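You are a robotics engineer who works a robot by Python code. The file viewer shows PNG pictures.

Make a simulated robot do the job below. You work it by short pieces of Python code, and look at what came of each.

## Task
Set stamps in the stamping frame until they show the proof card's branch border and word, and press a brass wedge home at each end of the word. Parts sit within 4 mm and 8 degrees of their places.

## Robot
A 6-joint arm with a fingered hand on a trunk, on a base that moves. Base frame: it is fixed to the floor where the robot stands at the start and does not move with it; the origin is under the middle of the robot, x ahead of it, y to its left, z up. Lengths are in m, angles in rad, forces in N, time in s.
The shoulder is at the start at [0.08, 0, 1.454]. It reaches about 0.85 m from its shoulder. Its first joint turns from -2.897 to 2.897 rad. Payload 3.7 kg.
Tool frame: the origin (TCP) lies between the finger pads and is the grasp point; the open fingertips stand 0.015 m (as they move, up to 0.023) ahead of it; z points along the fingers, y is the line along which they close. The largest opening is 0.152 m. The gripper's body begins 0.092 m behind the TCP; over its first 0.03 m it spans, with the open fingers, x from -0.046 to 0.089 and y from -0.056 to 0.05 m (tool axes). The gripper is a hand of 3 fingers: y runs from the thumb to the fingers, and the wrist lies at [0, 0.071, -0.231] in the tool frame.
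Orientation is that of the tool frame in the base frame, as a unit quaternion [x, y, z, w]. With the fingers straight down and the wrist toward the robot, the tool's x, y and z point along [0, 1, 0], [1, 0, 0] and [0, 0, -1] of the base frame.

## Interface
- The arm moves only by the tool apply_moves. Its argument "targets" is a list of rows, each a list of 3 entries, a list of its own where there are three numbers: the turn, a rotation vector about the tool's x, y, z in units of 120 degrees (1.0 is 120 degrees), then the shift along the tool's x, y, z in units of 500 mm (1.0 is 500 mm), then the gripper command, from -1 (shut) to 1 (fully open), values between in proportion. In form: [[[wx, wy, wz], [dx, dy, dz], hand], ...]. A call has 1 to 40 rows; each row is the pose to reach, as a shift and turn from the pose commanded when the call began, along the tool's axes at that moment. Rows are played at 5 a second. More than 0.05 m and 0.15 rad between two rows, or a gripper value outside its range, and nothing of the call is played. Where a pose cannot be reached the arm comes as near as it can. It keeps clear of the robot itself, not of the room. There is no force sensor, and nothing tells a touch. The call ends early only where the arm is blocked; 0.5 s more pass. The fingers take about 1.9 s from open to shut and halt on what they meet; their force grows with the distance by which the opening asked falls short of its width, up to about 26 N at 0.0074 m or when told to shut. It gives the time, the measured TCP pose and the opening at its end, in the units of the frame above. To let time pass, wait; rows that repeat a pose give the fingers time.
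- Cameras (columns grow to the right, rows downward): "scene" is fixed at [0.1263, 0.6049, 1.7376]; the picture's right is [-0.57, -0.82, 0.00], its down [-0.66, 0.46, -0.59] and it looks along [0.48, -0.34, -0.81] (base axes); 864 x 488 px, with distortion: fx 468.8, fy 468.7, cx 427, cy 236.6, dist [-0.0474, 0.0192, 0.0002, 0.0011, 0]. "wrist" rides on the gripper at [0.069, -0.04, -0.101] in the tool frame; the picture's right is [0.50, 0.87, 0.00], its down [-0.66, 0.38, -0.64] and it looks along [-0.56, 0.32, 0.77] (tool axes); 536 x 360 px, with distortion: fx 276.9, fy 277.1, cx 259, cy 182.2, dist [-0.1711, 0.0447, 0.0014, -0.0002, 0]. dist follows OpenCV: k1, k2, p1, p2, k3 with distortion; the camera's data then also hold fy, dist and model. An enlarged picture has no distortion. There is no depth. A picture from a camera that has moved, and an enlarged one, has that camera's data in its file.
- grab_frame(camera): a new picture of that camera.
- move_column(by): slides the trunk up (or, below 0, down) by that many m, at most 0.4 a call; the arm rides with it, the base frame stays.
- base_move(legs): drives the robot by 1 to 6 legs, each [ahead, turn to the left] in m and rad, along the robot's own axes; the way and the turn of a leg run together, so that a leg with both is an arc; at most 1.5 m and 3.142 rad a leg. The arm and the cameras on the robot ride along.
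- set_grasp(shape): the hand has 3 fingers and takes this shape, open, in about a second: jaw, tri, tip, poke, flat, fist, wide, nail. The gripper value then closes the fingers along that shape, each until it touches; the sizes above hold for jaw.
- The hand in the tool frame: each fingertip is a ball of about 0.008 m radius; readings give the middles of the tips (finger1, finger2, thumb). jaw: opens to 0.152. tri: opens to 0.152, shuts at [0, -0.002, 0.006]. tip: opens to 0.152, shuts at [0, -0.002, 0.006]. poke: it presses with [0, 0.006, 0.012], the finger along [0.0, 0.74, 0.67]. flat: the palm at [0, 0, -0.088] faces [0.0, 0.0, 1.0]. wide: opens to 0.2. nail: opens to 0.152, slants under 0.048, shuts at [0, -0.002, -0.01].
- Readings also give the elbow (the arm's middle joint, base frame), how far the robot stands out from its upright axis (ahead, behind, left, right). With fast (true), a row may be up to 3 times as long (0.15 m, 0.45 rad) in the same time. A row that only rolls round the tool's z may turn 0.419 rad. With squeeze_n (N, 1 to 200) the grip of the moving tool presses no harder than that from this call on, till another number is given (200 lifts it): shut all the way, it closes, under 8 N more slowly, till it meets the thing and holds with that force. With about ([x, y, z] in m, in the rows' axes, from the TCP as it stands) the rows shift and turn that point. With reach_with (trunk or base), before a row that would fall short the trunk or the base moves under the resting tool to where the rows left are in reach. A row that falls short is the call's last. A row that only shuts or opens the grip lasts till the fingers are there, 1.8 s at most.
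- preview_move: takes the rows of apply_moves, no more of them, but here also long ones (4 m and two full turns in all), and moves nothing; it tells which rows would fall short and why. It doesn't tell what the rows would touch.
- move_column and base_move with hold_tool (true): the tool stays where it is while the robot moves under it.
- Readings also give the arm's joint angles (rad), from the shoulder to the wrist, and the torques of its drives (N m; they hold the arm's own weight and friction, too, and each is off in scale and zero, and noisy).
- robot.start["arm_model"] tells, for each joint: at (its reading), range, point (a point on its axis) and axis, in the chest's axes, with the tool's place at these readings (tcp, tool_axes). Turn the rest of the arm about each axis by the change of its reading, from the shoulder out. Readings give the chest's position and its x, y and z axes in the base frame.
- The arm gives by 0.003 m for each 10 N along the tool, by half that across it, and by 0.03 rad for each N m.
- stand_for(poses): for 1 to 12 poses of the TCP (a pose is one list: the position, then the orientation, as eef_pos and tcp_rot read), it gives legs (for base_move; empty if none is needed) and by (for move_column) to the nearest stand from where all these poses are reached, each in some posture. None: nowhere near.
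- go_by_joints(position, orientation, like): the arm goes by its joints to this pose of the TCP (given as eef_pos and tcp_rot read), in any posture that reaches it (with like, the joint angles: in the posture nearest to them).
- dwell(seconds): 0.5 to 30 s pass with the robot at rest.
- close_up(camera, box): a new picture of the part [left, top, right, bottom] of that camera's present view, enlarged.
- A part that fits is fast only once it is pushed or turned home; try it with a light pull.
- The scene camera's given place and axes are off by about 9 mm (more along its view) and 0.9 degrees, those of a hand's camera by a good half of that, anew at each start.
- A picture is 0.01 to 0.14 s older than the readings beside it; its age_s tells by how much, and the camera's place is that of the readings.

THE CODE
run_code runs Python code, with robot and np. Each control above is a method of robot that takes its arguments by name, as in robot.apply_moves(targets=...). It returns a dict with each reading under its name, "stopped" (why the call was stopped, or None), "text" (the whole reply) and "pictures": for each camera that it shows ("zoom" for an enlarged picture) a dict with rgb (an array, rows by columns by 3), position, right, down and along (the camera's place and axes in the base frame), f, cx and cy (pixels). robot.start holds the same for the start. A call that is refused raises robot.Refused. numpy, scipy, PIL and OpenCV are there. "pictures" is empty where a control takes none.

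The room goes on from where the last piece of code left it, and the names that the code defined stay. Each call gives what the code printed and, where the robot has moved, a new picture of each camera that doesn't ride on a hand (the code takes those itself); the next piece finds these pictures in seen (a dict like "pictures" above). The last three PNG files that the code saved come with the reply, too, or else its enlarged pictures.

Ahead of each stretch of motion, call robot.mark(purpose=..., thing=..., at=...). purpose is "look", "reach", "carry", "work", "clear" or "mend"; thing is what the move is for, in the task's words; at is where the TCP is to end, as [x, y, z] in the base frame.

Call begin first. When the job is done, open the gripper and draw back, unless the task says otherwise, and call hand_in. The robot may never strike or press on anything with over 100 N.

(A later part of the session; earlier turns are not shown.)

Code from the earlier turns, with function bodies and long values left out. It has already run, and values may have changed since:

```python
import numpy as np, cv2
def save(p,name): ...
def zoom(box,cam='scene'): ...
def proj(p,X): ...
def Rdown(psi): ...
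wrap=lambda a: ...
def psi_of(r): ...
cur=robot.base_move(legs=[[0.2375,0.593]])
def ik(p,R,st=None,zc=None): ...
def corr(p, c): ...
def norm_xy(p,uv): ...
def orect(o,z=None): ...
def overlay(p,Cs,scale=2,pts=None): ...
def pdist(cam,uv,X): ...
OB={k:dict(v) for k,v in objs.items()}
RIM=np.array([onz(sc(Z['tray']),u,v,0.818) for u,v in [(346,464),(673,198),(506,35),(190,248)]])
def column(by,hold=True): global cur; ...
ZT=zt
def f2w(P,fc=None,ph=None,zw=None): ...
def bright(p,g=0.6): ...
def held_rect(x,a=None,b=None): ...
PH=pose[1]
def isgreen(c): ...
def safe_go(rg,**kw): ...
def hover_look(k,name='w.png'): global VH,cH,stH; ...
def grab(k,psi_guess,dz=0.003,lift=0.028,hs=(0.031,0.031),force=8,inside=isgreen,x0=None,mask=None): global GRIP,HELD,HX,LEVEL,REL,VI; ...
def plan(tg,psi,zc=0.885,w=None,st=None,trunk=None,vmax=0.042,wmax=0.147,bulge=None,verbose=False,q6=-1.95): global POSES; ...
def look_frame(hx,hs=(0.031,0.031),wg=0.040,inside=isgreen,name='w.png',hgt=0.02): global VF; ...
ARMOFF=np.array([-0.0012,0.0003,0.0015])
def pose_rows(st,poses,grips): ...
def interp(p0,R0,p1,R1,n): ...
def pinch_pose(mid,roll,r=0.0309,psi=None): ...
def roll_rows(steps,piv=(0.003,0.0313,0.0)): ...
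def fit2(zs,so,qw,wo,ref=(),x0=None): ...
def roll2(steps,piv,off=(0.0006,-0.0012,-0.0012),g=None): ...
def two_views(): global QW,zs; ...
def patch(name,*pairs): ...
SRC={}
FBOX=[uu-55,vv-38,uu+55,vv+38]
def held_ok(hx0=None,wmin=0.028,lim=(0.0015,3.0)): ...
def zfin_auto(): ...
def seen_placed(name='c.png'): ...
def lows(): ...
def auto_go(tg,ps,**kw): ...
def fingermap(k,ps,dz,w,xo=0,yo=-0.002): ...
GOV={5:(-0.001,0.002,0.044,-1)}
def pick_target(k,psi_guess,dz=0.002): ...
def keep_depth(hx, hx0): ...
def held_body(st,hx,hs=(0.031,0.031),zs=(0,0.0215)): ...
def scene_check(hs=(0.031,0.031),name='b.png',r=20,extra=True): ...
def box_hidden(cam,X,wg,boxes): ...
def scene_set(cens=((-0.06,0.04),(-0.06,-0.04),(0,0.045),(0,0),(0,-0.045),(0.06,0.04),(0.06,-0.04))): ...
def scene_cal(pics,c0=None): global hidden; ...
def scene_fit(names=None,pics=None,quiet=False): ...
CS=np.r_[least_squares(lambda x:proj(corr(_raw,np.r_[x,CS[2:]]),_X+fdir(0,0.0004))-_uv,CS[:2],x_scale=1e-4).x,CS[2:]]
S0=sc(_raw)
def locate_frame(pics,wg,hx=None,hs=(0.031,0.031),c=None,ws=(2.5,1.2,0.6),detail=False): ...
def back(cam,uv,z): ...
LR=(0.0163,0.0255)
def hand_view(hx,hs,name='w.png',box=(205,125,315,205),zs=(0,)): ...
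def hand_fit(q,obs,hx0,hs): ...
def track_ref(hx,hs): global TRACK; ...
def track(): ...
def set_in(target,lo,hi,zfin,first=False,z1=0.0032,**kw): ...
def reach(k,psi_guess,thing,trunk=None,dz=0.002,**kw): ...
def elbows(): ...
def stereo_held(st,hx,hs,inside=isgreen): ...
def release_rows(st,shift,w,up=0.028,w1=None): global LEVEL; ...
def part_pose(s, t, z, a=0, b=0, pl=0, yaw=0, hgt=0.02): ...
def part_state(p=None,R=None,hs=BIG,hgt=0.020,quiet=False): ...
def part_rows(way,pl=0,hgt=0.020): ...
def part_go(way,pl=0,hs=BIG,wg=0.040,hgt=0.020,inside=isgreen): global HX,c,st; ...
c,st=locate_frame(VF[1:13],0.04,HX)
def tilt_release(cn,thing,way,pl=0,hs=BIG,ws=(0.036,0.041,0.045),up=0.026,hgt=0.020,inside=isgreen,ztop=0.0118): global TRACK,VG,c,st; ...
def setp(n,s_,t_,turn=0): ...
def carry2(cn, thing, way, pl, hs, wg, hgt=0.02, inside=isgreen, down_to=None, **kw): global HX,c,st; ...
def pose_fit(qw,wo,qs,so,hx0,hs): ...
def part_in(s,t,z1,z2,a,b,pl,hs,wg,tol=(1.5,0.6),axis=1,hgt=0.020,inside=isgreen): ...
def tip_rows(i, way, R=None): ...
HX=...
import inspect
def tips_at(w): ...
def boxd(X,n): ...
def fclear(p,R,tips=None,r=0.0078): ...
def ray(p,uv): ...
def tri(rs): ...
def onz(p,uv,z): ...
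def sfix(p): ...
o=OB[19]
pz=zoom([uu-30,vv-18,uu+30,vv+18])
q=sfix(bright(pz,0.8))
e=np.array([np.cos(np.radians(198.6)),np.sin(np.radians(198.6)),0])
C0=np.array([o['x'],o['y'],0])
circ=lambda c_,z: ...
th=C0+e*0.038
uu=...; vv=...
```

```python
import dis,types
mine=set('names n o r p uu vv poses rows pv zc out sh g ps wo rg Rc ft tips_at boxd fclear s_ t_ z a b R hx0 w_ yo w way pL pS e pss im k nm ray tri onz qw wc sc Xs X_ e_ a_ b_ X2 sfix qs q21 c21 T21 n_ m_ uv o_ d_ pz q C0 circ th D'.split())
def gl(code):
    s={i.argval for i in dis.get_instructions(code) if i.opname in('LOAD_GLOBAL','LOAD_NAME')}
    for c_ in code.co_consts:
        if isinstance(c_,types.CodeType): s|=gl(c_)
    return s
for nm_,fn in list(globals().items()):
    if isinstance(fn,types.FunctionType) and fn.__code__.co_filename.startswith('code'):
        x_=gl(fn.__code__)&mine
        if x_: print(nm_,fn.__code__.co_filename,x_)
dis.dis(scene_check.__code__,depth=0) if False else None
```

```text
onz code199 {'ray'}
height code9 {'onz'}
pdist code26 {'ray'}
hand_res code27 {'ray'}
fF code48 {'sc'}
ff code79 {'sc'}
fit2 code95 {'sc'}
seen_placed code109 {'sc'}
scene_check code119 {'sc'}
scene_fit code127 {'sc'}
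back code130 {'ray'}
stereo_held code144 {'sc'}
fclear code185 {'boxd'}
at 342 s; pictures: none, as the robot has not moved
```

```python
def short(code):
    print(' '.join(f"{i.opname.replace('LOAD_','').replace('_FAST','').replace('GLOBAL','G')[:6]}:{i.argrepr}" for i in dis.get_instructions(code) if i.opname not in('RESUME','PUSH_NULL','CACHE')))
short(back.__code__);print()
short(scene_check.__code__);print()
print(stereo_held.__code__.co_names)
import gc
for fn in gc.get_objects():
    if isinstance(fn,types.FunctionType) and fn.__name__ in('sc','ray','onz'): print(fn,fn.__code__.co_filename)
for nm_ in ['hand_fit','pose_fit','hand_view','hover_look','fit_obj','locate']:
    print(nm_,gl(globals()[nm_].__code__))
```

```text
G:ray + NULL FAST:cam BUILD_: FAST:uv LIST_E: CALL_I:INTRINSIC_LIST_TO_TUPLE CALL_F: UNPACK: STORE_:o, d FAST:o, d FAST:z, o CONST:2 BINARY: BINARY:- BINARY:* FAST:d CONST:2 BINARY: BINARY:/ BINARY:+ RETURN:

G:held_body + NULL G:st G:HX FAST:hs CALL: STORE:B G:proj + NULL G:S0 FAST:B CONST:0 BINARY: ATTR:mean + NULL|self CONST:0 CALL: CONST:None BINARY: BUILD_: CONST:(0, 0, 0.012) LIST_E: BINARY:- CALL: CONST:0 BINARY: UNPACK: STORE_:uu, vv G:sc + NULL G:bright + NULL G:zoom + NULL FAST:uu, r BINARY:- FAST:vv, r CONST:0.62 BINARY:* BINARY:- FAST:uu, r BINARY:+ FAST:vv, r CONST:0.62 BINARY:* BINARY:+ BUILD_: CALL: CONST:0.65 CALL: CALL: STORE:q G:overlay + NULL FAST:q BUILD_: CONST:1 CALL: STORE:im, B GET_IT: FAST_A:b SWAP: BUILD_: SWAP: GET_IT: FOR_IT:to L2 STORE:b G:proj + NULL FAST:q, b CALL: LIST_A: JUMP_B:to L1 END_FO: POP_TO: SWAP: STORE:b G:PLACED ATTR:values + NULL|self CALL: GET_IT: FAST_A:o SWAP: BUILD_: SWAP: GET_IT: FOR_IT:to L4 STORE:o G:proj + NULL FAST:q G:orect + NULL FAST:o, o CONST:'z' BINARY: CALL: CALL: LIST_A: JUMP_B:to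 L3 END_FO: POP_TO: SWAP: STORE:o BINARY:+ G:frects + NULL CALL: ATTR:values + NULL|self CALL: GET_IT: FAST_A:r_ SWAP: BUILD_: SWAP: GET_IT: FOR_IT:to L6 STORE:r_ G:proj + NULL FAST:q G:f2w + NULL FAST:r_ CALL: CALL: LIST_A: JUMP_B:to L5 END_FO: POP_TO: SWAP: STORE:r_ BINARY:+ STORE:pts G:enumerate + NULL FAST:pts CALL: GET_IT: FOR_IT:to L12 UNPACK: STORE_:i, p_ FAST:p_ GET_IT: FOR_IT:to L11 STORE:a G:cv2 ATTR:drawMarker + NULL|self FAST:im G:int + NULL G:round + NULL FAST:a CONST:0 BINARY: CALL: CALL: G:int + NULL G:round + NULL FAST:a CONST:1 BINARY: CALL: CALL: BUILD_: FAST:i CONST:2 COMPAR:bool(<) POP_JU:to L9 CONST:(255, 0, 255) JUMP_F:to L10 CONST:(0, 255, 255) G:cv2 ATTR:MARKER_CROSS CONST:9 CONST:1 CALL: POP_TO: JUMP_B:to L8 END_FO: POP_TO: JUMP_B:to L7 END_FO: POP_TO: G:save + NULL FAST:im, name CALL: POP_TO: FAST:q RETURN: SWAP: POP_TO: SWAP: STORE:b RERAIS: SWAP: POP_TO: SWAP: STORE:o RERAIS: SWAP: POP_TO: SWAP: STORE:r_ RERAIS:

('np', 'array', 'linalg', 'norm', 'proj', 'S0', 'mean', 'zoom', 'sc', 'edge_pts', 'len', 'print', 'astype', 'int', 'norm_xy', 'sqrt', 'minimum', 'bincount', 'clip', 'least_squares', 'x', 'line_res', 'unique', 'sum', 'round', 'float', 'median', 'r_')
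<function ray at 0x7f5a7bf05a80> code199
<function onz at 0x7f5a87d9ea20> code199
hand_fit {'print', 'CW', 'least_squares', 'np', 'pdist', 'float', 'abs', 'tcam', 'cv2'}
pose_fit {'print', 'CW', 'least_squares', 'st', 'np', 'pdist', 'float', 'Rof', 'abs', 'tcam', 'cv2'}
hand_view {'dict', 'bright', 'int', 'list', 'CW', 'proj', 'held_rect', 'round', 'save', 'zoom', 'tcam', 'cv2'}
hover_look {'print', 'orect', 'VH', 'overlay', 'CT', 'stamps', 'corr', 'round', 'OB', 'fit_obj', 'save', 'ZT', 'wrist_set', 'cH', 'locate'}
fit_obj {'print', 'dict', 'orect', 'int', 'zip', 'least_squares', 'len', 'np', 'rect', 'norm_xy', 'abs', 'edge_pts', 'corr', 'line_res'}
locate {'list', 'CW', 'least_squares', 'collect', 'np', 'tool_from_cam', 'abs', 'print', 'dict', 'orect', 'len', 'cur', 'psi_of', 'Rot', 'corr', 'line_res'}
at 342 s; pictures: none, as the robot has not moved
```

```python
short(pdist.__code__);print();short(norm_xy.__code__);print();short(scene_fit.__code__)
def sc(p): return corr(p,CS)
def ray(p,u_,v_=None):
    if v_ is None: u_,v_=u_
    xy=np.array(norm_xy(p,np.array([[u_,v_]],float))).reshape(-1)[:2]
    d=np.array(p['along'])+np.array(p['right'])*xy[0]+np.array(p['down'])*xy[1];return np.array(p['position']),d/np.linalg.norm(d)
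X_=np.array([0.8,-0.05,0.83]);print(back(S0,proj(S0,X_[None])[0],0.83))
_=scene_fit()
```

```text
G:ray + NULL FAST:cam BUILD_: FAST:uv LIST_E: CALL_I:INTRINSIC_LIST_TO_TUPLE CALL_F: UNPACK: STORE_:o, d FAST:X, o BINARY:- STORE:v, v FAST:d, v FAST:d BINARY:@ BINARY:* BINARY:- RETURN:

CONST:'dist' FAST:p CONTAI: POP_JU:to L1 G:np ATTR:array + NULL|self FAST:p CONST:'f' BINARY: CONST:0 FAST:p CONST:'cx' BINARY: BUILD_: CONST:0 FAST:p ATTR:get + NULL|self CONST:'fy' FAST:p CONST:'f' BINARY: CALL: FAST:p CONST:'cy' BINARY: BUILD_: BUILD_: CONST:(0, 0, 1) LIST_E: BUILD_: CALL: STORE:K G:cv2 ATTR:undistortPointsIter + NULL|self G:np ATTR:array + NULL|self FAST:uv G:float CALL: ATTR:reshape + NULL|self CONST:-1 CONST:1 CONST:2 CALL: FAST:K G:np ATTR:array + NULL|self FAST:p CONST:'dist' BINARY: CALL: CONST:None CONST:None CONST:(3, 50, 1e-09) CALL: CONST:None CONST:None BUILD_: CONST:0 BUILD_: BINARY: RETURN: G:np ATTR:array + NULL|self FAST:uv G:float CALL: FAST:p CONST:'cx' BINARY: FAST:p CONST:'cy' BINARY: BUILD_: BINARY:- FAST:p CONST:'f' BINARY: BINARY:/ RETURN:

FAST:pics COPY: TO_BOO: POP_JU:to L1 POP_TO: G:scene_set + NULL CALL: STORE:pics FAST:names COPY: TO_BOO: POP_JU:to L2 POP_TO: G:list + NULL G:PLACED CALL: GET_IT: EXTEND: FOR_IT:to L10 STORE:n G:dict + NULL G:PLACED FAST:n BINARY: G:ZW CONST:0.0118 BINARY:+ CONST:('z',) CALL_K: STORE:o NOP: G:fit_obj + NULL FAST:pics G:CS BUILD_: G:len + NULL FAST:pics CALL: BINARY:* FAST:o, o CONST:'z' BINARY: CONST:(2, 1, 0.7) CONST:False CONST:('ws', 'verbose') CALL_K: STORE:q G:np ATTR:bincount + NULL|self G:np ATTR:concatenate + NULL|self FAST:pics GET_IT: FAST_A:p SWAP: BUILD_: SWAP: GET_IT: FOR_IT:to L5 STORE:p G:edge_pts + NULL G:sc + NULL FAST:p CALL: G:orect + NULL FAST:q, q CONST:'z' BINARY: CALL: CONST:0.5 CALL: CONST:None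 CONST:None BUILD_: CONST:0 BUILD_: BINARY: ATTR:astype + NULL|self G:int CALL: LIST_A: JUMP_B:to L4 END_FO: POP_TO: SWAP: STORE:p CALL: CONST:4 CONST:('minlength',) CALL_K: STORE:ne FAST:ne CONST:0 BINARY: FAST:ne CONST:2 BINARY: BINARY:+ CONST:8 COMPAR:> COPY: TO_BOO: POP_JU:to L6 POP_TO: FAST:ne CONST:1 BINARY: FAST:ne CONST:3 BINARY: BINARY:+ CONST:8 COMPAR:> STORE:good FAST:good TO_BOO: POP_JU:to L7 FAST:q G:PLACED FAST:n STORE_: G:print + NULL FAST:n G:np ATTR:round + NULL|self G:w2f + NULL FAST:q CONST:'x' BINARY: FAST:q CONST:'y' BINARY: FAST:q CONST:'z' BINARY: BUILD_: CALL: CONST:None CONST:2 BINARY: CONST:1000.0 BINARY:* CONST:2 CALL: CONST:'turn %.1f' FAST:q CONST:'ang' BINARY: G:PH BINARY:- CONST:45 BINARY:+ CONST:90 BINARY:% CONST:45 BINARY:- BINARY:% FAST:ne, good TO_BOO: POP_JU:to L8 CONST:'' JUMP_F:to L9 CONST:'(kept old)' CALL: POP_TO: EXTEND: JUMP_B:to L3 END_FO: POP_TO: FAST:pics RETURN: SWAP: POP_TO: SWAP: STORE:p RERAIS: PUSH_E: G:Exception CHECK_: POP_JU:to L11 STORE:e G:print + NULL FAST:n CONST:'not seen' CALL: POP_TO: POP_EX: CONST:None STORE:e DELETE:e EXTEND: JUMP_B:to L3 CONST:None STORE:e DELETE:e RERAIS: RERAIS: COPY: POP_EX: RERAIS:
[ 0.8  -0.05  0.83]
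T1 [-31.67  48.09] turn -0.2 [52  4 43  4] (kept old)
B1 not seen
B2 not seen
L1 [-63.87 -16.16] turn -0.1 [ 1 57  3 42] (kept old)
T2 [-0.67 47.94] turn -0.2 [37  0 66  4] (kept old)
T3 [31.12 47.85] turn -0.2 [31 17 49  3] 
L2 [-63.61  15.14] turn -0.0 [ 4 64  4 36] (kept old)
B3 not seen
N [-29.16   0.12] turn -0.6 [58  0 84 75] 
BR [ 64.35 -48.58] turn 0.2 [21 26  2  3] 
R1 [ 63.98 -16.61] turn 0.4 [ 4 27  1 52] (kept old)
BL [-63.28 -48.38] turn -0.2 [ 3  0 22 25] 
O not seen
E [ 4.76 -0.17] turn -0.6 [81 59  0 84] 
R2 [63.77 14.43] turn 0.2 [20 39  3 54] 
TR [63.65 46.62] turn 1.6 [17 14 13 22] 
TL [-63.91  46.77] turn -0.9 [28 12 29 28]
at 342 s; pictures: 2609_zoom.png, 2610_zoom.png, 2611_zoom.png
```

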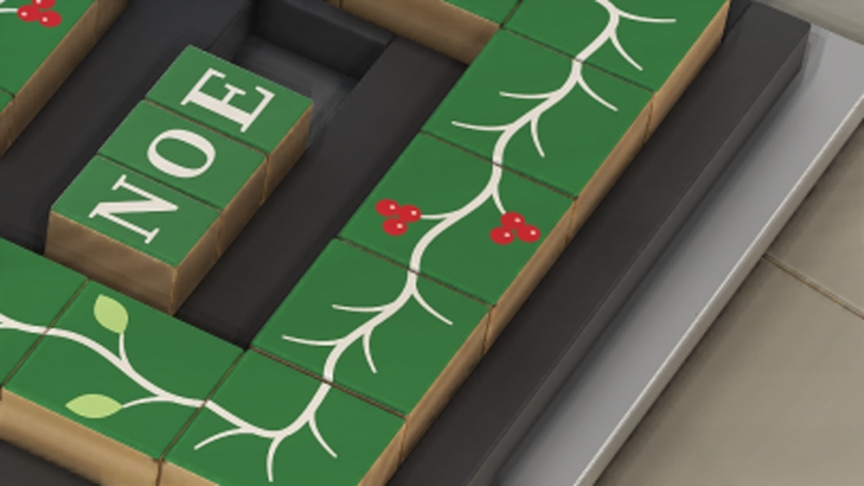

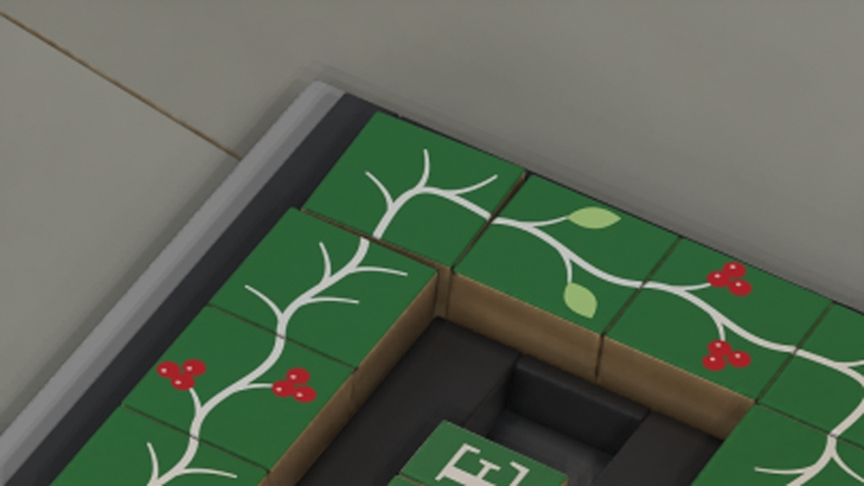

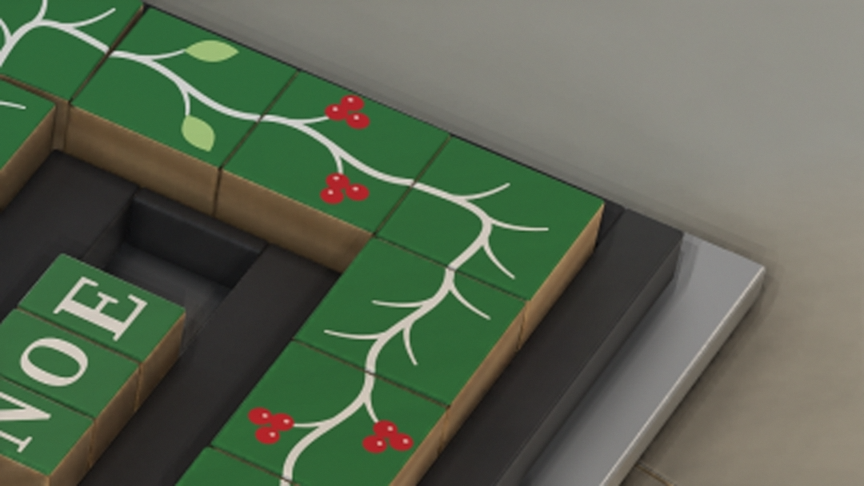

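```python
src=SRC['plan']
src2=src.replace('def plan(','def plan_dn(').replace('up=max(zc-p0[2],0)','up=zc-p0[2]').replace('z=p0[2]+up*sm(T/min(3.5,N/2))','z=p0[2]+up*(1-(1-np.minimum(T/(fr*N),1))**2)').replace('q6=-1.95):','q6=-1.95,fr=0.6):')
src2=src2.replace('np.minimum(0.016,0.007+0.3*abs(Pp[1:,2]-tg[2]))','np.minimum(0.04,0.007+0.2*abs(Pp[1:,2]-tg[2]))')
exec(src2);SRC['plan_dn']=src2
g,ps,wo=pick_target(19,198.6,0.0035)
for fr in (0.5,0.65):
    rg=plan_dn(g+[0,0,0.022],ps,zc=0.884,w=wo,fr=fr);print(len(rg[0]));lows()
    print(robot.preview_move(targets=rg[0])['text'])
```

```text
grasp 19 (0, 0.0095, 0.04, 0) {'f1-19': 0.8, 'f2-19': 0.8}
turn 177 bulge 0.00 max lean 11 (end need 0) step 0.041 0.143 rows 27 maxD 0.573 qmin [-0.37  0.15  0.92  0.39 -1.96  0.66] qmax [ 0.84  0.63  1.59  0.7  -1.49  2.65] maxdq 0.16
27
lowest point over tops mm [264, 225, 189, 159, 133, 109, 88, 71, 56, 44, 35, 29, 26, 25, 26, 26, 26, 26, 26, 26, 26, 26, 25, 15, 7, 1, 0]
left to go mm [530, 523, 504, 480, 455, 430, 406, 381, 356, 332, 307, 283, 258, 233, 209, 184, 160, 136, 111, 87, 63, 38, 13, 0, 0, 0, 0]
every row is in reach
fingertips at the last pose, as now bent (base frame): [[0.473, 0.463, 0.853], [0.49, 0.413, 0.853], [0.438, 0.424, 0.853]]
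turn 177 bulge 0.00 max lean 11 (end need 0) step 0.041 0.146 rows 26 maxD 0.573 qmin [-0.37  0.15  0.92  0.39 -1.96  0.66] qmax [ 0.84  0.63  1.59  0.71 -1.56  2.65] maxdq 0.17
26
lowest point over tops mm [264, 225, 196, 172, 150, 130, 111, 95, 80, 67, 55, 46, 38, 33, 28, 26, 26, 26, 26, 26, 26, 25, 16, 8, 1, 0]
left to go mm [530, 516, 491, 466, 441, 416, 391, 366, 340, 315, 290, 265, 240, 215, 190, 165, 140, 115, 90, 65, 40, 15, 1, 0, 0, 0]
every row is in reach
fingertips at the last pose, as now bent (base frame): [[0.473, 0.463, 0.853], [0.49, 0.413, 0.853], [0.438, 0.424, 0.853]]
at 342 s; pictures: scene
```

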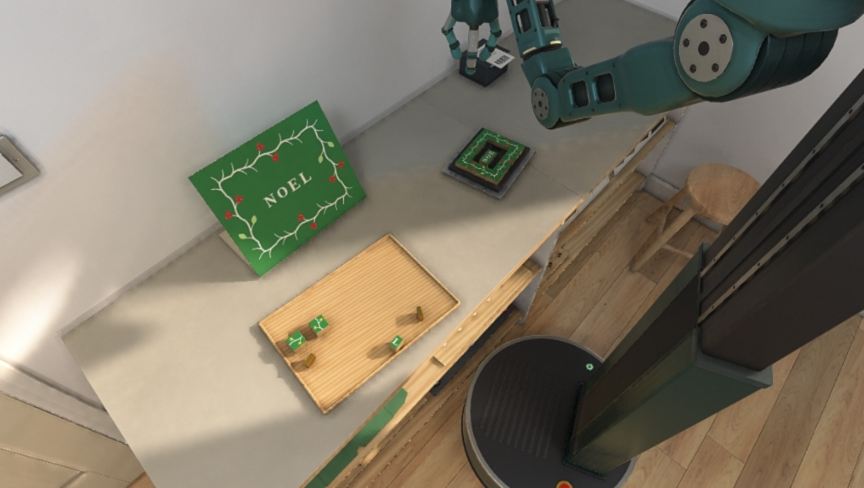

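```python
robot.mark(purpose='reach',thing='letter stamp L',at=list(map(float,g)))
safe_go(rg);hover_look(19)
print(cur['eef_pos'],psi_of(cur),cur['grip_width'],cur['chest position'],cur['joint angles'])
```

```text
t 347.5 stopped None pos [0.467, 0.4335, 0.8615] psi -161.45 w 0.0399 chest [0.224, 0.0676, 1.476] base [0.2234, 0.0668, 0.588]
  tips [[0.0243, 0.0145, 0.0052], [-0.0244, 0.0138, 0.0059], [-0.0004, -0.0283, 0.006]] q [-0.372, 0.421, 0.0, 0.946, 0.417, -1.925, 0.667]
seen tool [0.4681 0.4336 0.8602] psi -161.39 z axis [ 0.0028  0.0053 -1.    ] | minus reading [ 1.0717  0.0634 -1.337 ] | stamps {19: 83} med 0.05
fit 0.4760 0.4355 z 0.8319 ang 18.71 edges [23 28 16 16] med mm 0.013
  moved by mm -0.0 -0.0 deg 0.1
[0.467, 0.4335, 0.8615] -161.4487582878277 0.0399 [0.224, 0.0676, 1.476] [-0.372, 0.421, 0.0, 0.946, 0.417, -1.925, 0.667]
at 347 s; pictures: scene, w.png
```

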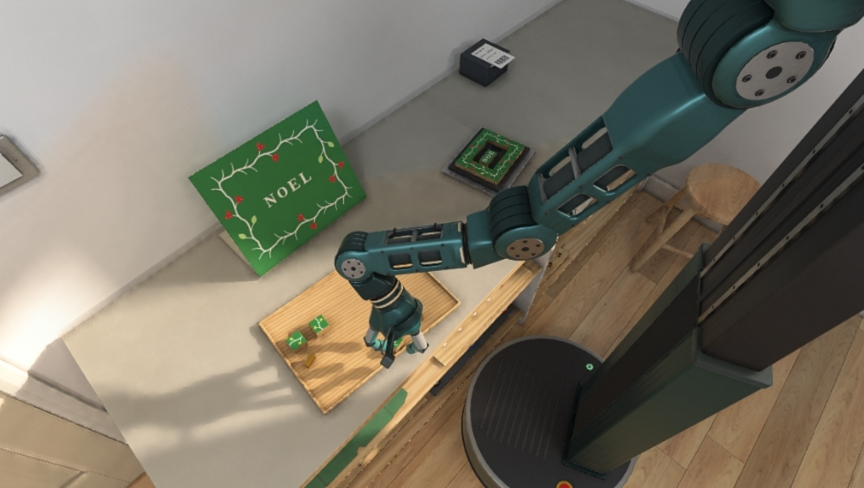

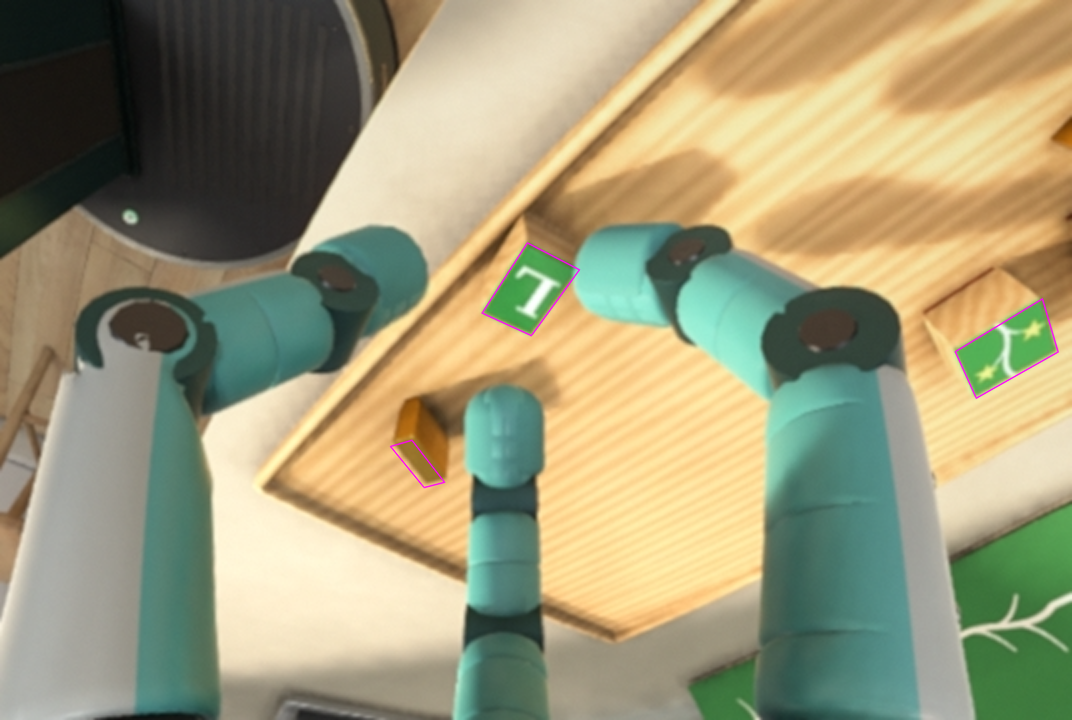

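```python
pW21=corr(zoom([180,190,250,250],'wrist'),cH);save(cv2.resize(bright(pW21,0.7)['rgb'],None,fx=2,fy=2,interpolation=cv2.INTER_CUBIC),'a.png')
TRACK=None
try:
    grab(19,198.6,dz=0.0035,hs=LR,x0=[0.0003,0.0095,0.002,0,0,0])
except Exception as ex: print('fit trouble',ex)
print(np.round(HX[:3]*1e3,2),np.round(np.degrees(HX[3:]),2),cur['grip_width'],LR)
```

```text
grasp 19 (0, 0.0095, 0.04, 0) {'f1-19': 0.8, 'f2-19': 0.8}
down mm [ -1.04  -1.08 -24.74] deg 0.11
t 351.7 stopped None pos [0.4663, 0.4335, 0.8623] psi -161.61 w 0.0151 chest [0.2243, 0.0678, 1.476] base [0.2234, 0.0668, 0.588]
  tips [[0.0198, 0.0113, 0.0054], [-0.0181, 0.0098, 0.0049], [0.0, -0.0048, 0.0042]] q [-0.372, 0.414, 0.0, 0.965, 0.421, -1.936, 0.672]
held mm [ 5.16  7.57 -3.96] tilt/yaw deg [ 7.78  3.28 -1.14] edges [28 16 37 23] med mm 0.019
design heading minus hand heading 91.1
[ 5.16  7.57 -3.96] [ 7.78  3.28 -1.14] 0.0151 (0.0163, 0.0255)
at 352 s; pictures: scene, a.png, w.png
```

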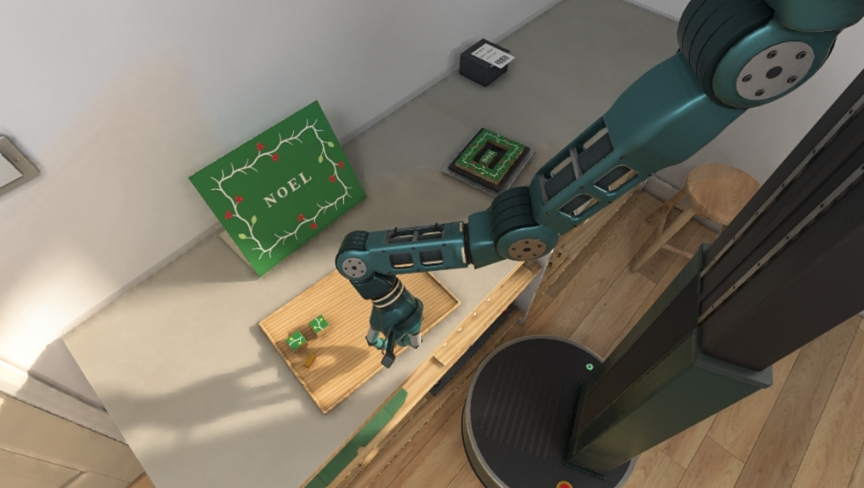

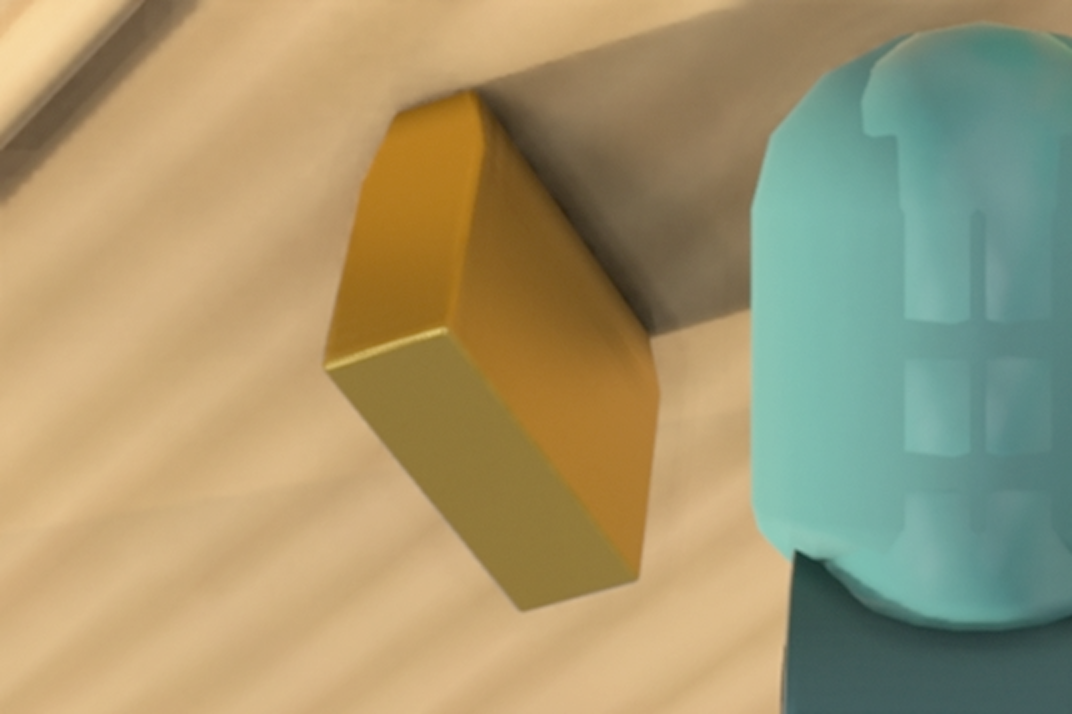

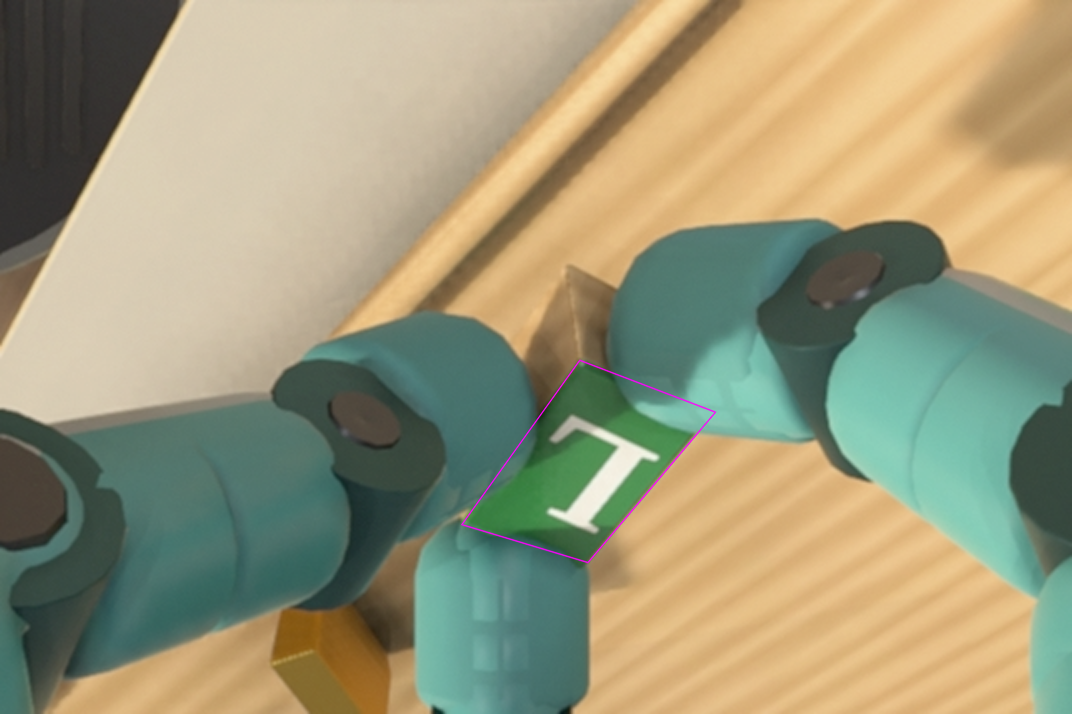

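```python
HX=np.array([0.0008,0.010,0.002,0,0,0])
qL=hand_view(HX,LR,name='w.png',box=(235,115,315,205),zs=(0,0.02))
print(qL['rgb'].shape)
short(hand_fit.__code__);print()
for c_ in hand_fit.__code__.co_consts:
    if isinstance(c_,types.CodeType): short(c_)
print(np.round(held_rect(HX,*LR)*1e3,1) if True else '')
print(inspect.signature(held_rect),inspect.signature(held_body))
```

```text
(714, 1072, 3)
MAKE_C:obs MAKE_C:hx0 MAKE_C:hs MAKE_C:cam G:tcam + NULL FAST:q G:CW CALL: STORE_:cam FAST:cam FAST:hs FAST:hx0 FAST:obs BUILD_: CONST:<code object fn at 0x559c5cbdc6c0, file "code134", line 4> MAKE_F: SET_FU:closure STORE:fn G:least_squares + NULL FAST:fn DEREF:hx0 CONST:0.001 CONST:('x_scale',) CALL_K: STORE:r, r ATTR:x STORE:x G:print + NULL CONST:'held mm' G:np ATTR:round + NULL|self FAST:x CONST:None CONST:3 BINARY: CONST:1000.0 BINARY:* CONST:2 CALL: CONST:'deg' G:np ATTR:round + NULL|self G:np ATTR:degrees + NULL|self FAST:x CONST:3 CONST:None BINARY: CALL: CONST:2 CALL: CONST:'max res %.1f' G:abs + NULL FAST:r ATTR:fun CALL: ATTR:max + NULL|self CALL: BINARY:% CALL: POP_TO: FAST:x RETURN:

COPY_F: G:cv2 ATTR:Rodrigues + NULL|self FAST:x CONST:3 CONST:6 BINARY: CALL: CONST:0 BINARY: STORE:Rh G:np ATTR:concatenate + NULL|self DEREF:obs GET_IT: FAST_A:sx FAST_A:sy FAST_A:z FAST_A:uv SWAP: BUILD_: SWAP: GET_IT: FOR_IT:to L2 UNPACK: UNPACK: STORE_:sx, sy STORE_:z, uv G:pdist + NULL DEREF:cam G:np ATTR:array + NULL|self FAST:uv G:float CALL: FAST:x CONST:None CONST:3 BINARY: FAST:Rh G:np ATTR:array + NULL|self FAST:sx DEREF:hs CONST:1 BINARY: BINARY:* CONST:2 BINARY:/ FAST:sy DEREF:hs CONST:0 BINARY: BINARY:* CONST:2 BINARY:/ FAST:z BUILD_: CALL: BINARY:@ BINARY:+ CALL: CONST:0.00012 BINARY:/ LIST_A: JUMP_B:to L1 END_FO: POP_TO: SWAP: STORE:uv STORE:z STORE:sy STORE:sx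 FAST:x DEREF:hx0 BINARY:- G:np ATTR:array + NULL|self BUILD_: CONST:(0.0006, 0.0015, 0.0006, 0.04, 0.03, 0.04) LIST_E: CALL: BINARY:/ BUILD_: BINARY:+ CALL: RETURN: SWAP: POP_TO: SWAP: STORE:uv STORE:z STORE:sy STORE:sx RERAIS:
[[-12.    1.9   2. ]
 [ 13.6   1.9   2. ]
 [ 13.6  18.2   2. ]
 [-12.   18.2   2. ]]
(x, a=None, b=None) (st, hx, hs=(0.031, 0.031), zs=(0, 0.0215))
at 352 s; pictures: w.png
```

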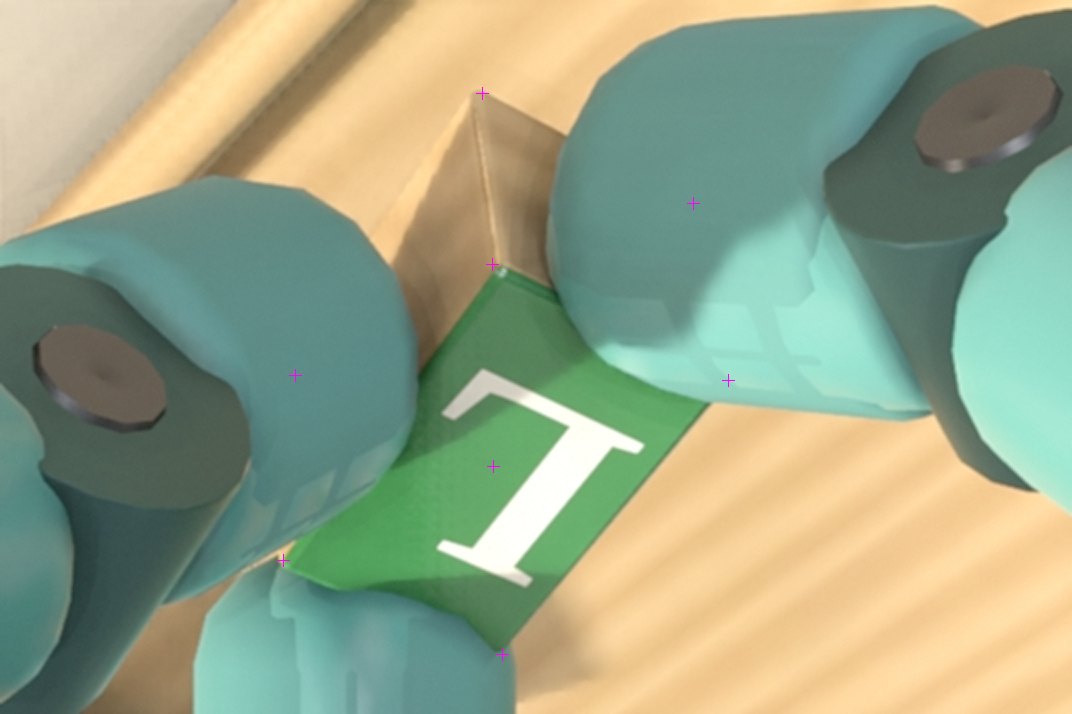

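```python
obs=[((1,-1,0),(498,264)),((1,-1,0.02),(475,89)),((-1,-1,0),(281,562)),((-1,1,0),(499,654))]
HX=hand_fit(qL,obs,HX,LR)
hand_view(HX,LR,name='w.png',box=(235,115,315,205),zs=(0,0.02))
track_ref(HX,LR)
for b_ in (9,11,13):
  for z_ in (0,-1):
    p,R=part_pose(25.5,0,z_,0,b_,pl=-90);print(b_,z_,fclear(p,R),[fclear(p,R,tips_at(w_)) for w_ in (0.010,0.02,0.028)][1:],fclear(p,R,tips_at(0.036)))
part_state(p,R,hs=LR)
print([ (zc,np.round(ik(p,R,cur,zc)[1],3)) for zc in (1.42,1.39,1.36)])
tg=f2w(np.array([0.0275,0,0.04]))
rg=plan(tg+[0,0,1.476-1.36],-68.4,zc=0.89,wmax=0.19);print(len(rg[0]));lows()
```

```text
held mm [1.05 9.89 1.67] deg [ 2.07 -0.65  0.95] max res 0.9
9 0 {'f1': ('E', np.float64(3.7)), 'f2': ('E', np.float64(4.6)), 'th': ('R2', np.float64(5.4))} [{'f1': ('E', np.float64(4.5)), 'f2': ('E', np.float64(4.4)), 'th': ('R2', np.float64(-0.5))}, {'f1': ('E', np.float64(3.9)), 'f2': ('T3', np.float64(4.0)), 'th': ('R2', np.float64(-0.0))}] {'f1': ('B3', np.float64(2.9)), 'f2': ('T3', np.float64(0.9)), 'th': ('R2', np.float64(0.5))}
9 -1 {'f1': ('E', np.float64(3.4)), 'f2': ('E', np.float64(4.3)), 'th': ('R2', np.float64(4.9))} [{'f1': ('E', np.float64(4.2)), 'f2': ('E', np.float64(4.1)), 'th': ('R2', np.float64(-1.5))}, {'f1': ('E', np.float64(3.6)), 'f2': ('T3', np.float64(3.4)), 'th': ('R2', np.float64(-1.0))}] {'f1': ('B3', np.float64(2.3)), 'f2': ('T3', np.float64(0.3)), 'th': ('R2', np.float64(-0.5))}
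11 0 {'f1': ('E', np.float64(3.2)), 'f2': ('E', np.float64(4.2)), 'th': ('R2', np.float64(6.2))} [{'f1': ('E', np.float64(4.0)), 'f2': ('E', np.float64(3.9)), 'th': ('R2', np.float64(0.4))}, {'f1': ('E', np.float64(3.4)), 'f2': ('T3', np.float64(3.9)), 'th': ('R2', np.float64(1.0))}] {'f1': ('B3', np.float64(2.7)), 'f2': ('T3', np.float64(0.7)), 'th': ('R2', np.float64(1.6))}
11 -1 {'f1': ('E', np.float64(2.9)), 'f2': ('E', np.float64(3.8)), 'th': ('R2', np.float64(5.7))} [{'f1': ('E', np.float64(3.7)), 'f2': ('E', np.float64(3.6)), 'th': ('R2', np.float64(-0.6))}, {'f1': ('E', np.float64(3.2)), 'f2': ('T3', np.float64(3.3)), 'th': ('R2', np.float64(-0.0))}] {'f1': ('B3', np.float64(2.2)), 'f2': ('T3', np.float64(0.2)), 'th': ('R2', np.float64(0.6))}
13 0 {'f1': ('E', np.float64(2.7)), 'f2': ('E', np.float64(3.7)), 'th': ('R2', np.float64(7.0))} [{'f1': ('E', np.float64(3.4)), 'f2': ('E', np.float64(3.4)), 'th': ('R2', np.float64(1.2))}, {'f1': ('E', np.float64(3.0)), 'f2': ('E', np.float64(3.7)), 'th': ('R2', np.float64(2.0))}] {'f1': ('B3', np.float64(2.6)), 'f2': ('T3', np.float64(0.6)), 'th': ('R2', np.float64(2.7))}
13 -1 {'f1': ('E', np.float64(2.4)), 'f2': ('E', np.float64(3.4)), 'th': ('R2', np.float64(6.4))} [{'f1': ('E', np.float64(3.1)), 'f2': ('E', np.float64(3.1)), 'th': ('R2', np.float64(0.2))}, {'f1': ('E', np.float64(2.7)), 'f2': ('T3', np.float64(3.2)), 'th': ('R2', np.float64(1.0))}] {'f1': ('B2', np.float64(2.1)), 'f2': ('T3', np.float64(0.0)), 'th': ('R2', np.float64(1.7))}
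bottom [25.5  0.  -1. ] far up -0.0 right up 13.0 turn -0.0 
  corners [[33.4, 12.8, 0.8], [33.4, -12.7, 0.8], [17.6, -12.7, -2.8], [17.6, 12.8, -2.8]] 
  tips low {'f1': [20.6, -18.8, 7.3], 'f2': [21.4, 19.1, 7.6], 'th': [35.9, 1.3, 11.3]}
[(1.42, np.float64(0.592)), (1.39, np.float64(0.574)), (1.36, np.float64(0.558))]
turn 93 bulge 0.00 max lean 26 (end need 0) step 0.042 0.184 rows 22 maxD 0.585 qmin [-0.37 -0.06  0.78 -0.71 -1.96 -2.16] qmax [ 0.86  0.63  1.78  0.42 -1.03  0.68] maxdq 0.30
22
lowest point over tops mm [8, 21, 34, 36, 37, 37, 36, 35, 34, 34, 33, 33, 33, 32, 32, 33, 49, 66, 82, 98, 114, 120]
left to go mm [611, 607, 582, 540, 497, 455, 413, 370, 328, 286, 243, 201, 159, 116, 74, 32, 8, 1, 0, 0, 0, 0]
at 352 s; pictures: w.png
```

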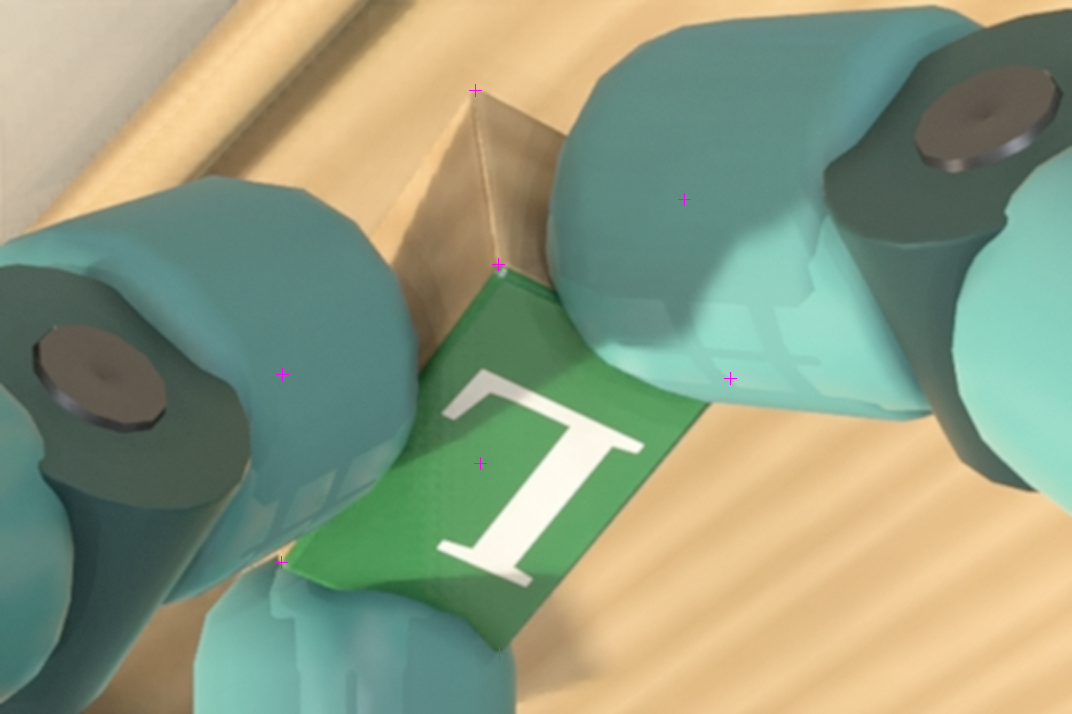

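```python
src=SRC['plan'].replace('dn*sm(1-(N-T)/min(4.5,N/2))','dn*sm(1-(N-T)/(min(4.5,N/2) if dn<=0.02 else 0.55*N))')
exec(src);SRC['plan']=src
rg=plan(tg+[0,0,1.476-1.36],-68.4,zc=0.89,wmax=0.19);print(len(rg[0]));lows()
rg=plan(tg+[0,0,1.476-1.36],-68.4,zc=0.89);print(len(rg[0]));lows()
print(robot.preview_move(targets=rg[0])['text'])
short(carry2.__code__)
```

```text
turn 93 bulge 0.00 max lean 26 (end need 0) step 0.043 0.186 rows 19 maxD 0.559 qmin [-0.37 -0.06  1.04 -0.7  -1.96 -2.16] qmax [ 0.86  0.61  1.78  0.42 -1.22  0.68] maxdq 0.30
19
lowest point over tops mm [8, 21, 34, 36, 37, 37, 36, 35, 34, 36, 42, 50, 60, 70, 81, 93, 109, 119, 120]
left to go mm [611, 607, 581, 538, 496, 453, 410, 367, 324, 281, 239, 197, 155, 113, 72, 30, 1, 0, 0]
turn 93 bulge 0.00 max lean 26 (end need 0) step 0.042 0.145 rows 20 maxD 0.559 qmin [-0.37 -0.06  1.04 -0.7  -1.96 -2.16] qmax [ 0.86  0.61  1.79  0.42 -1.22  0.68] maxdq 0.27
20
lowest point over tops mm [7, 19, 30, 35, 37, 38, 37, 36, 35, 34, 37, 43, 52, 62, 72, 82, 94, 109, 119, 120]
left to go mm [611, 608, 595, 561, 519, 478, 436, 395, 353, 312, 270, 229, 188, 148, 108, 67, 27, 1, 0, 0]
every row is in reach
fingertips at the last pose, as now bent (base frame): [[0.767, -0.084, 0.973], [0.803, -0.07, 0.974], [0.792, -0.091, 0.975]]
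G:cv2 ATTR:Rodrigues + NULL|self G:HX CONST:3 CONST:6 BINARY: CALL: CONST:0 BINARY: STORE:Rh G:wrap + NULL G:PH FAST:pl BINARY:+ G:np ATTR:degrees + NULL|self G:HX CONST:5 BINARY: CALL: BINARY:+ CALL: STORE:psi G:Rdown + NULL G:np ATTR:radians + NULL|self FAST:psi CALL: CALL: STORE:R G:f2w + NULL G:np ATTR:array + NULL|self FAST:way CALL: CONST:0.001 BINARY:* CALL: FAST:R G:HX CONST:None CONST:3 BINARY: FAST:Rh CONST:None CONST:None BUILD_: CONST:2 BUILD_: BINARY: FAST:hgt BINARY:* BINARY:+ BINARY:@ BINARY:- G:ARMOFF BINARY:+ STORE:tg G:robot ATTR:mark + NULL|self CONST:'carry' FAST:thing G:float + NULL FAST:tg CONST:0 BINARY: CALL: G:float + NULL FAST:tg CONST:1 BINARY: CALL: G:float + NULL FAST:tg CONST:2 BINARY: FAST:way CONST:2 BINARY: CONST:0.001 BINARY:* BINARY:- CONST:0.003 BINARY:- CALL: BUILD_: CONST:('purpose', 'thing', 'at') CALL_K: POP_TO: FAST:down_to POP_JU:to L1 CONST:0 JUMP_F:to L2 G:cur CONST:'chest position' BINARY: CONST:2 BINARY: FAST:down_to BINARY:- STORE:dz G:auto_go + NULL FAST:tg CONST:0 CONST:0 FAST:dz BUILD_: BINARY:+ FAST:psi BUILD_: CONST:'zc' G:max + NULL CONST:0.89 FAST:tg CONST:2 BINARY: FAST:dz BINARY:+ CALL: BUILD_: FAST:kw DICT_M: CALL_F: POP_TO: FAST:dz TO_BOO: POP_JU:to L3 G:column + NULL FAST:tg CONST:2 BINARY: CONST:0.002 BINARY:+ G:cur CONST:'eef_pos' BINARY: CONST:2 BINARY: BINARY:- CONST:False CONST:('hold',) CALL_K: POP_TO: G:look_frame + NULL G:HX FAST:hs, wg FAST:inside, hgt CONST:('wg', 'inside', 'hgt') CALL_K: UNPACK: STORE_:c STORE_:st STORE_:HX G:part_state + NULL FAST:hs, hgt CONST:('hs', 'hgt') CALL_K: POP_TO: G:scene_check + NULL FAST:hs CALL: POP_TO: RETURN:None
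at 352 s; pictures: scene
```

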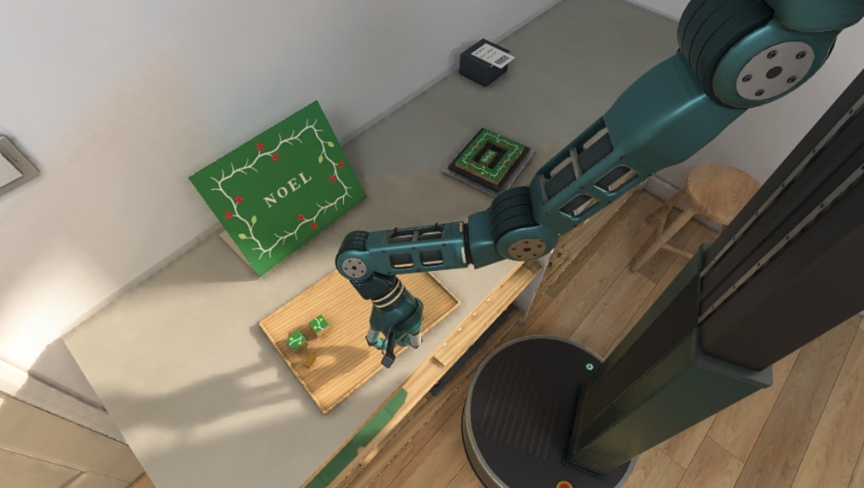

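```python
def carry3(thing,way,pl,hs,wg,hgt=0.02,down_to=None,inside=isgreen,look=True,**kw):
    global c,st,HX
    Rh=cv2.Rodrigues(HX[3:6])[0];psi=wrap(PH+pl+np.degrees(HX[5]));R_=Rdown(np.radians(psi))
    tg_=f2w(np.array(way)*1e-3)-R_@(HX[:3]+Rh[:,2]*hgt)-ARMOFF
    robot.mark(purpose='carry',thing=thing,at=[float(tg_[0]),float(tg_[1]),float(tg_[2]-way[2]*1e-3)])
    dz_=0 if down_to is None else cur['chest position'][2]-down_to
    auto_go(tg_+[0,0,dz_],psi,zc=0.89,**kw)
    if dz_: column(tg_[2]+0.002-cur['eef_pos'][2],hold=False)
    if look:
        c,st,HX=look_frame(HX,hs,wg=wg,inside=inside,hgt=hgt);part_state(hs=hs,hgt=hgt);scene_check(hs)
hx0=HX.copy();MOVING=set()
carry3('letter stamp L',(26.5,0,20),-90,LR,0.028,down_to=1.36)
print(np.round(HX[:3]*1e3,2),np.round(np.degrees(HX[3:]),2),cur['grip_width'],cur['chest position'])
```

```text
turn 94 bulge 0.00 max lean 26 (end need 0) step 0.042 0.147 rows 20 maxD 0.565 qmin [-0.37 -0.06  0.99 -0.7  -1.96 -2.18] qmax [ 0.87  0.64  1.79  0.42 -1.19  0.68] maxdq 0.28
t 356.2 stopped None pos [0.7957, -0.0934, 0.9792] psi -67.27 w 0.0151 chest [0.2243, 0.0675, 1.476] base [0.2234, 0.0668, 0.588]
  tips [[0.0195, 0.0112, 0.0055], [-0.0181, 0.0098, 0.0049], [0.0, -0.0048, 0.0042]] q [0.869, 0.649, 0.0, 0.995, -0.562, -1.218, -2.169]
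t 358.2 stopped None pos [0.7954, -0.0945, 0.8641] psi -67.27 w 0.0151 chest [0.225, 0.0668, 1.365] base [0.2234, 0.0668, 0.588]
  tips [[0.0195, 0.0112, 0.0055], [-0.0181, 0.0098, 0.0049], [0.0007, -0.0042, 0.0047]] q [0.869, 0.649, 0.0, 0.981, -0.565, -1.206, -2.162]
glyph moved: along thumb 0.39, down -0.38 mm, turn 0.4, match 0.96
edges oR:31(1.3) oB:53(0.0) sTf:2(-1.9) sR:16(-0.8) sB:12(1.0) | T1:27(3.3) B1:20(0.2) B2:28(2.5) T2:16(0.6) T3:4(3.2) L2:1(0.9) B3:24(0.7) BR:1(1.7) R1:32(1.3) BL:19(1.9) R2:20(2.0) TL:12(0.3)
seen tool [ 0.7977 -0.0939  0.8635] psi -67.29 z axis [-0.004   0.0011 -1.    ] | minus reading [ 2.25  0.6  -0.59] sd [1.22 1.12 0.93 0.2  0.21 0.09]
scene: held part -0.87 mm farther along the ray; {0: (1, 0.3), 2: (20, 0.1), 3: (2, -0.11)}
held top in frame mm [27.66  4.97 40.01] bottom [28.33  5.13 20.03] turn -90.23
bottom [28.33  5.13 20.03] far up 0.5 right up 1.9 turn -0.2 
  corners [[36.5, 17.8, 20.4], [36.4, -7.6, 20.2], [20.1, -7.6, 19.6], [20.2, 17.9, 19.9]] 
  tips low {'f1': [26.7, -13.1, 27.7], 'f2': [27.4, 24.6, 28.2], 'th': [41.8, 6.0, 28.4]}
[1.5  9.96 0.62] [ 2.07 -0.65  1.32] 0.0151 [0.225, 0.0668, 1.365]
at 358 s; pictures: scene, w.png, b.png
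```

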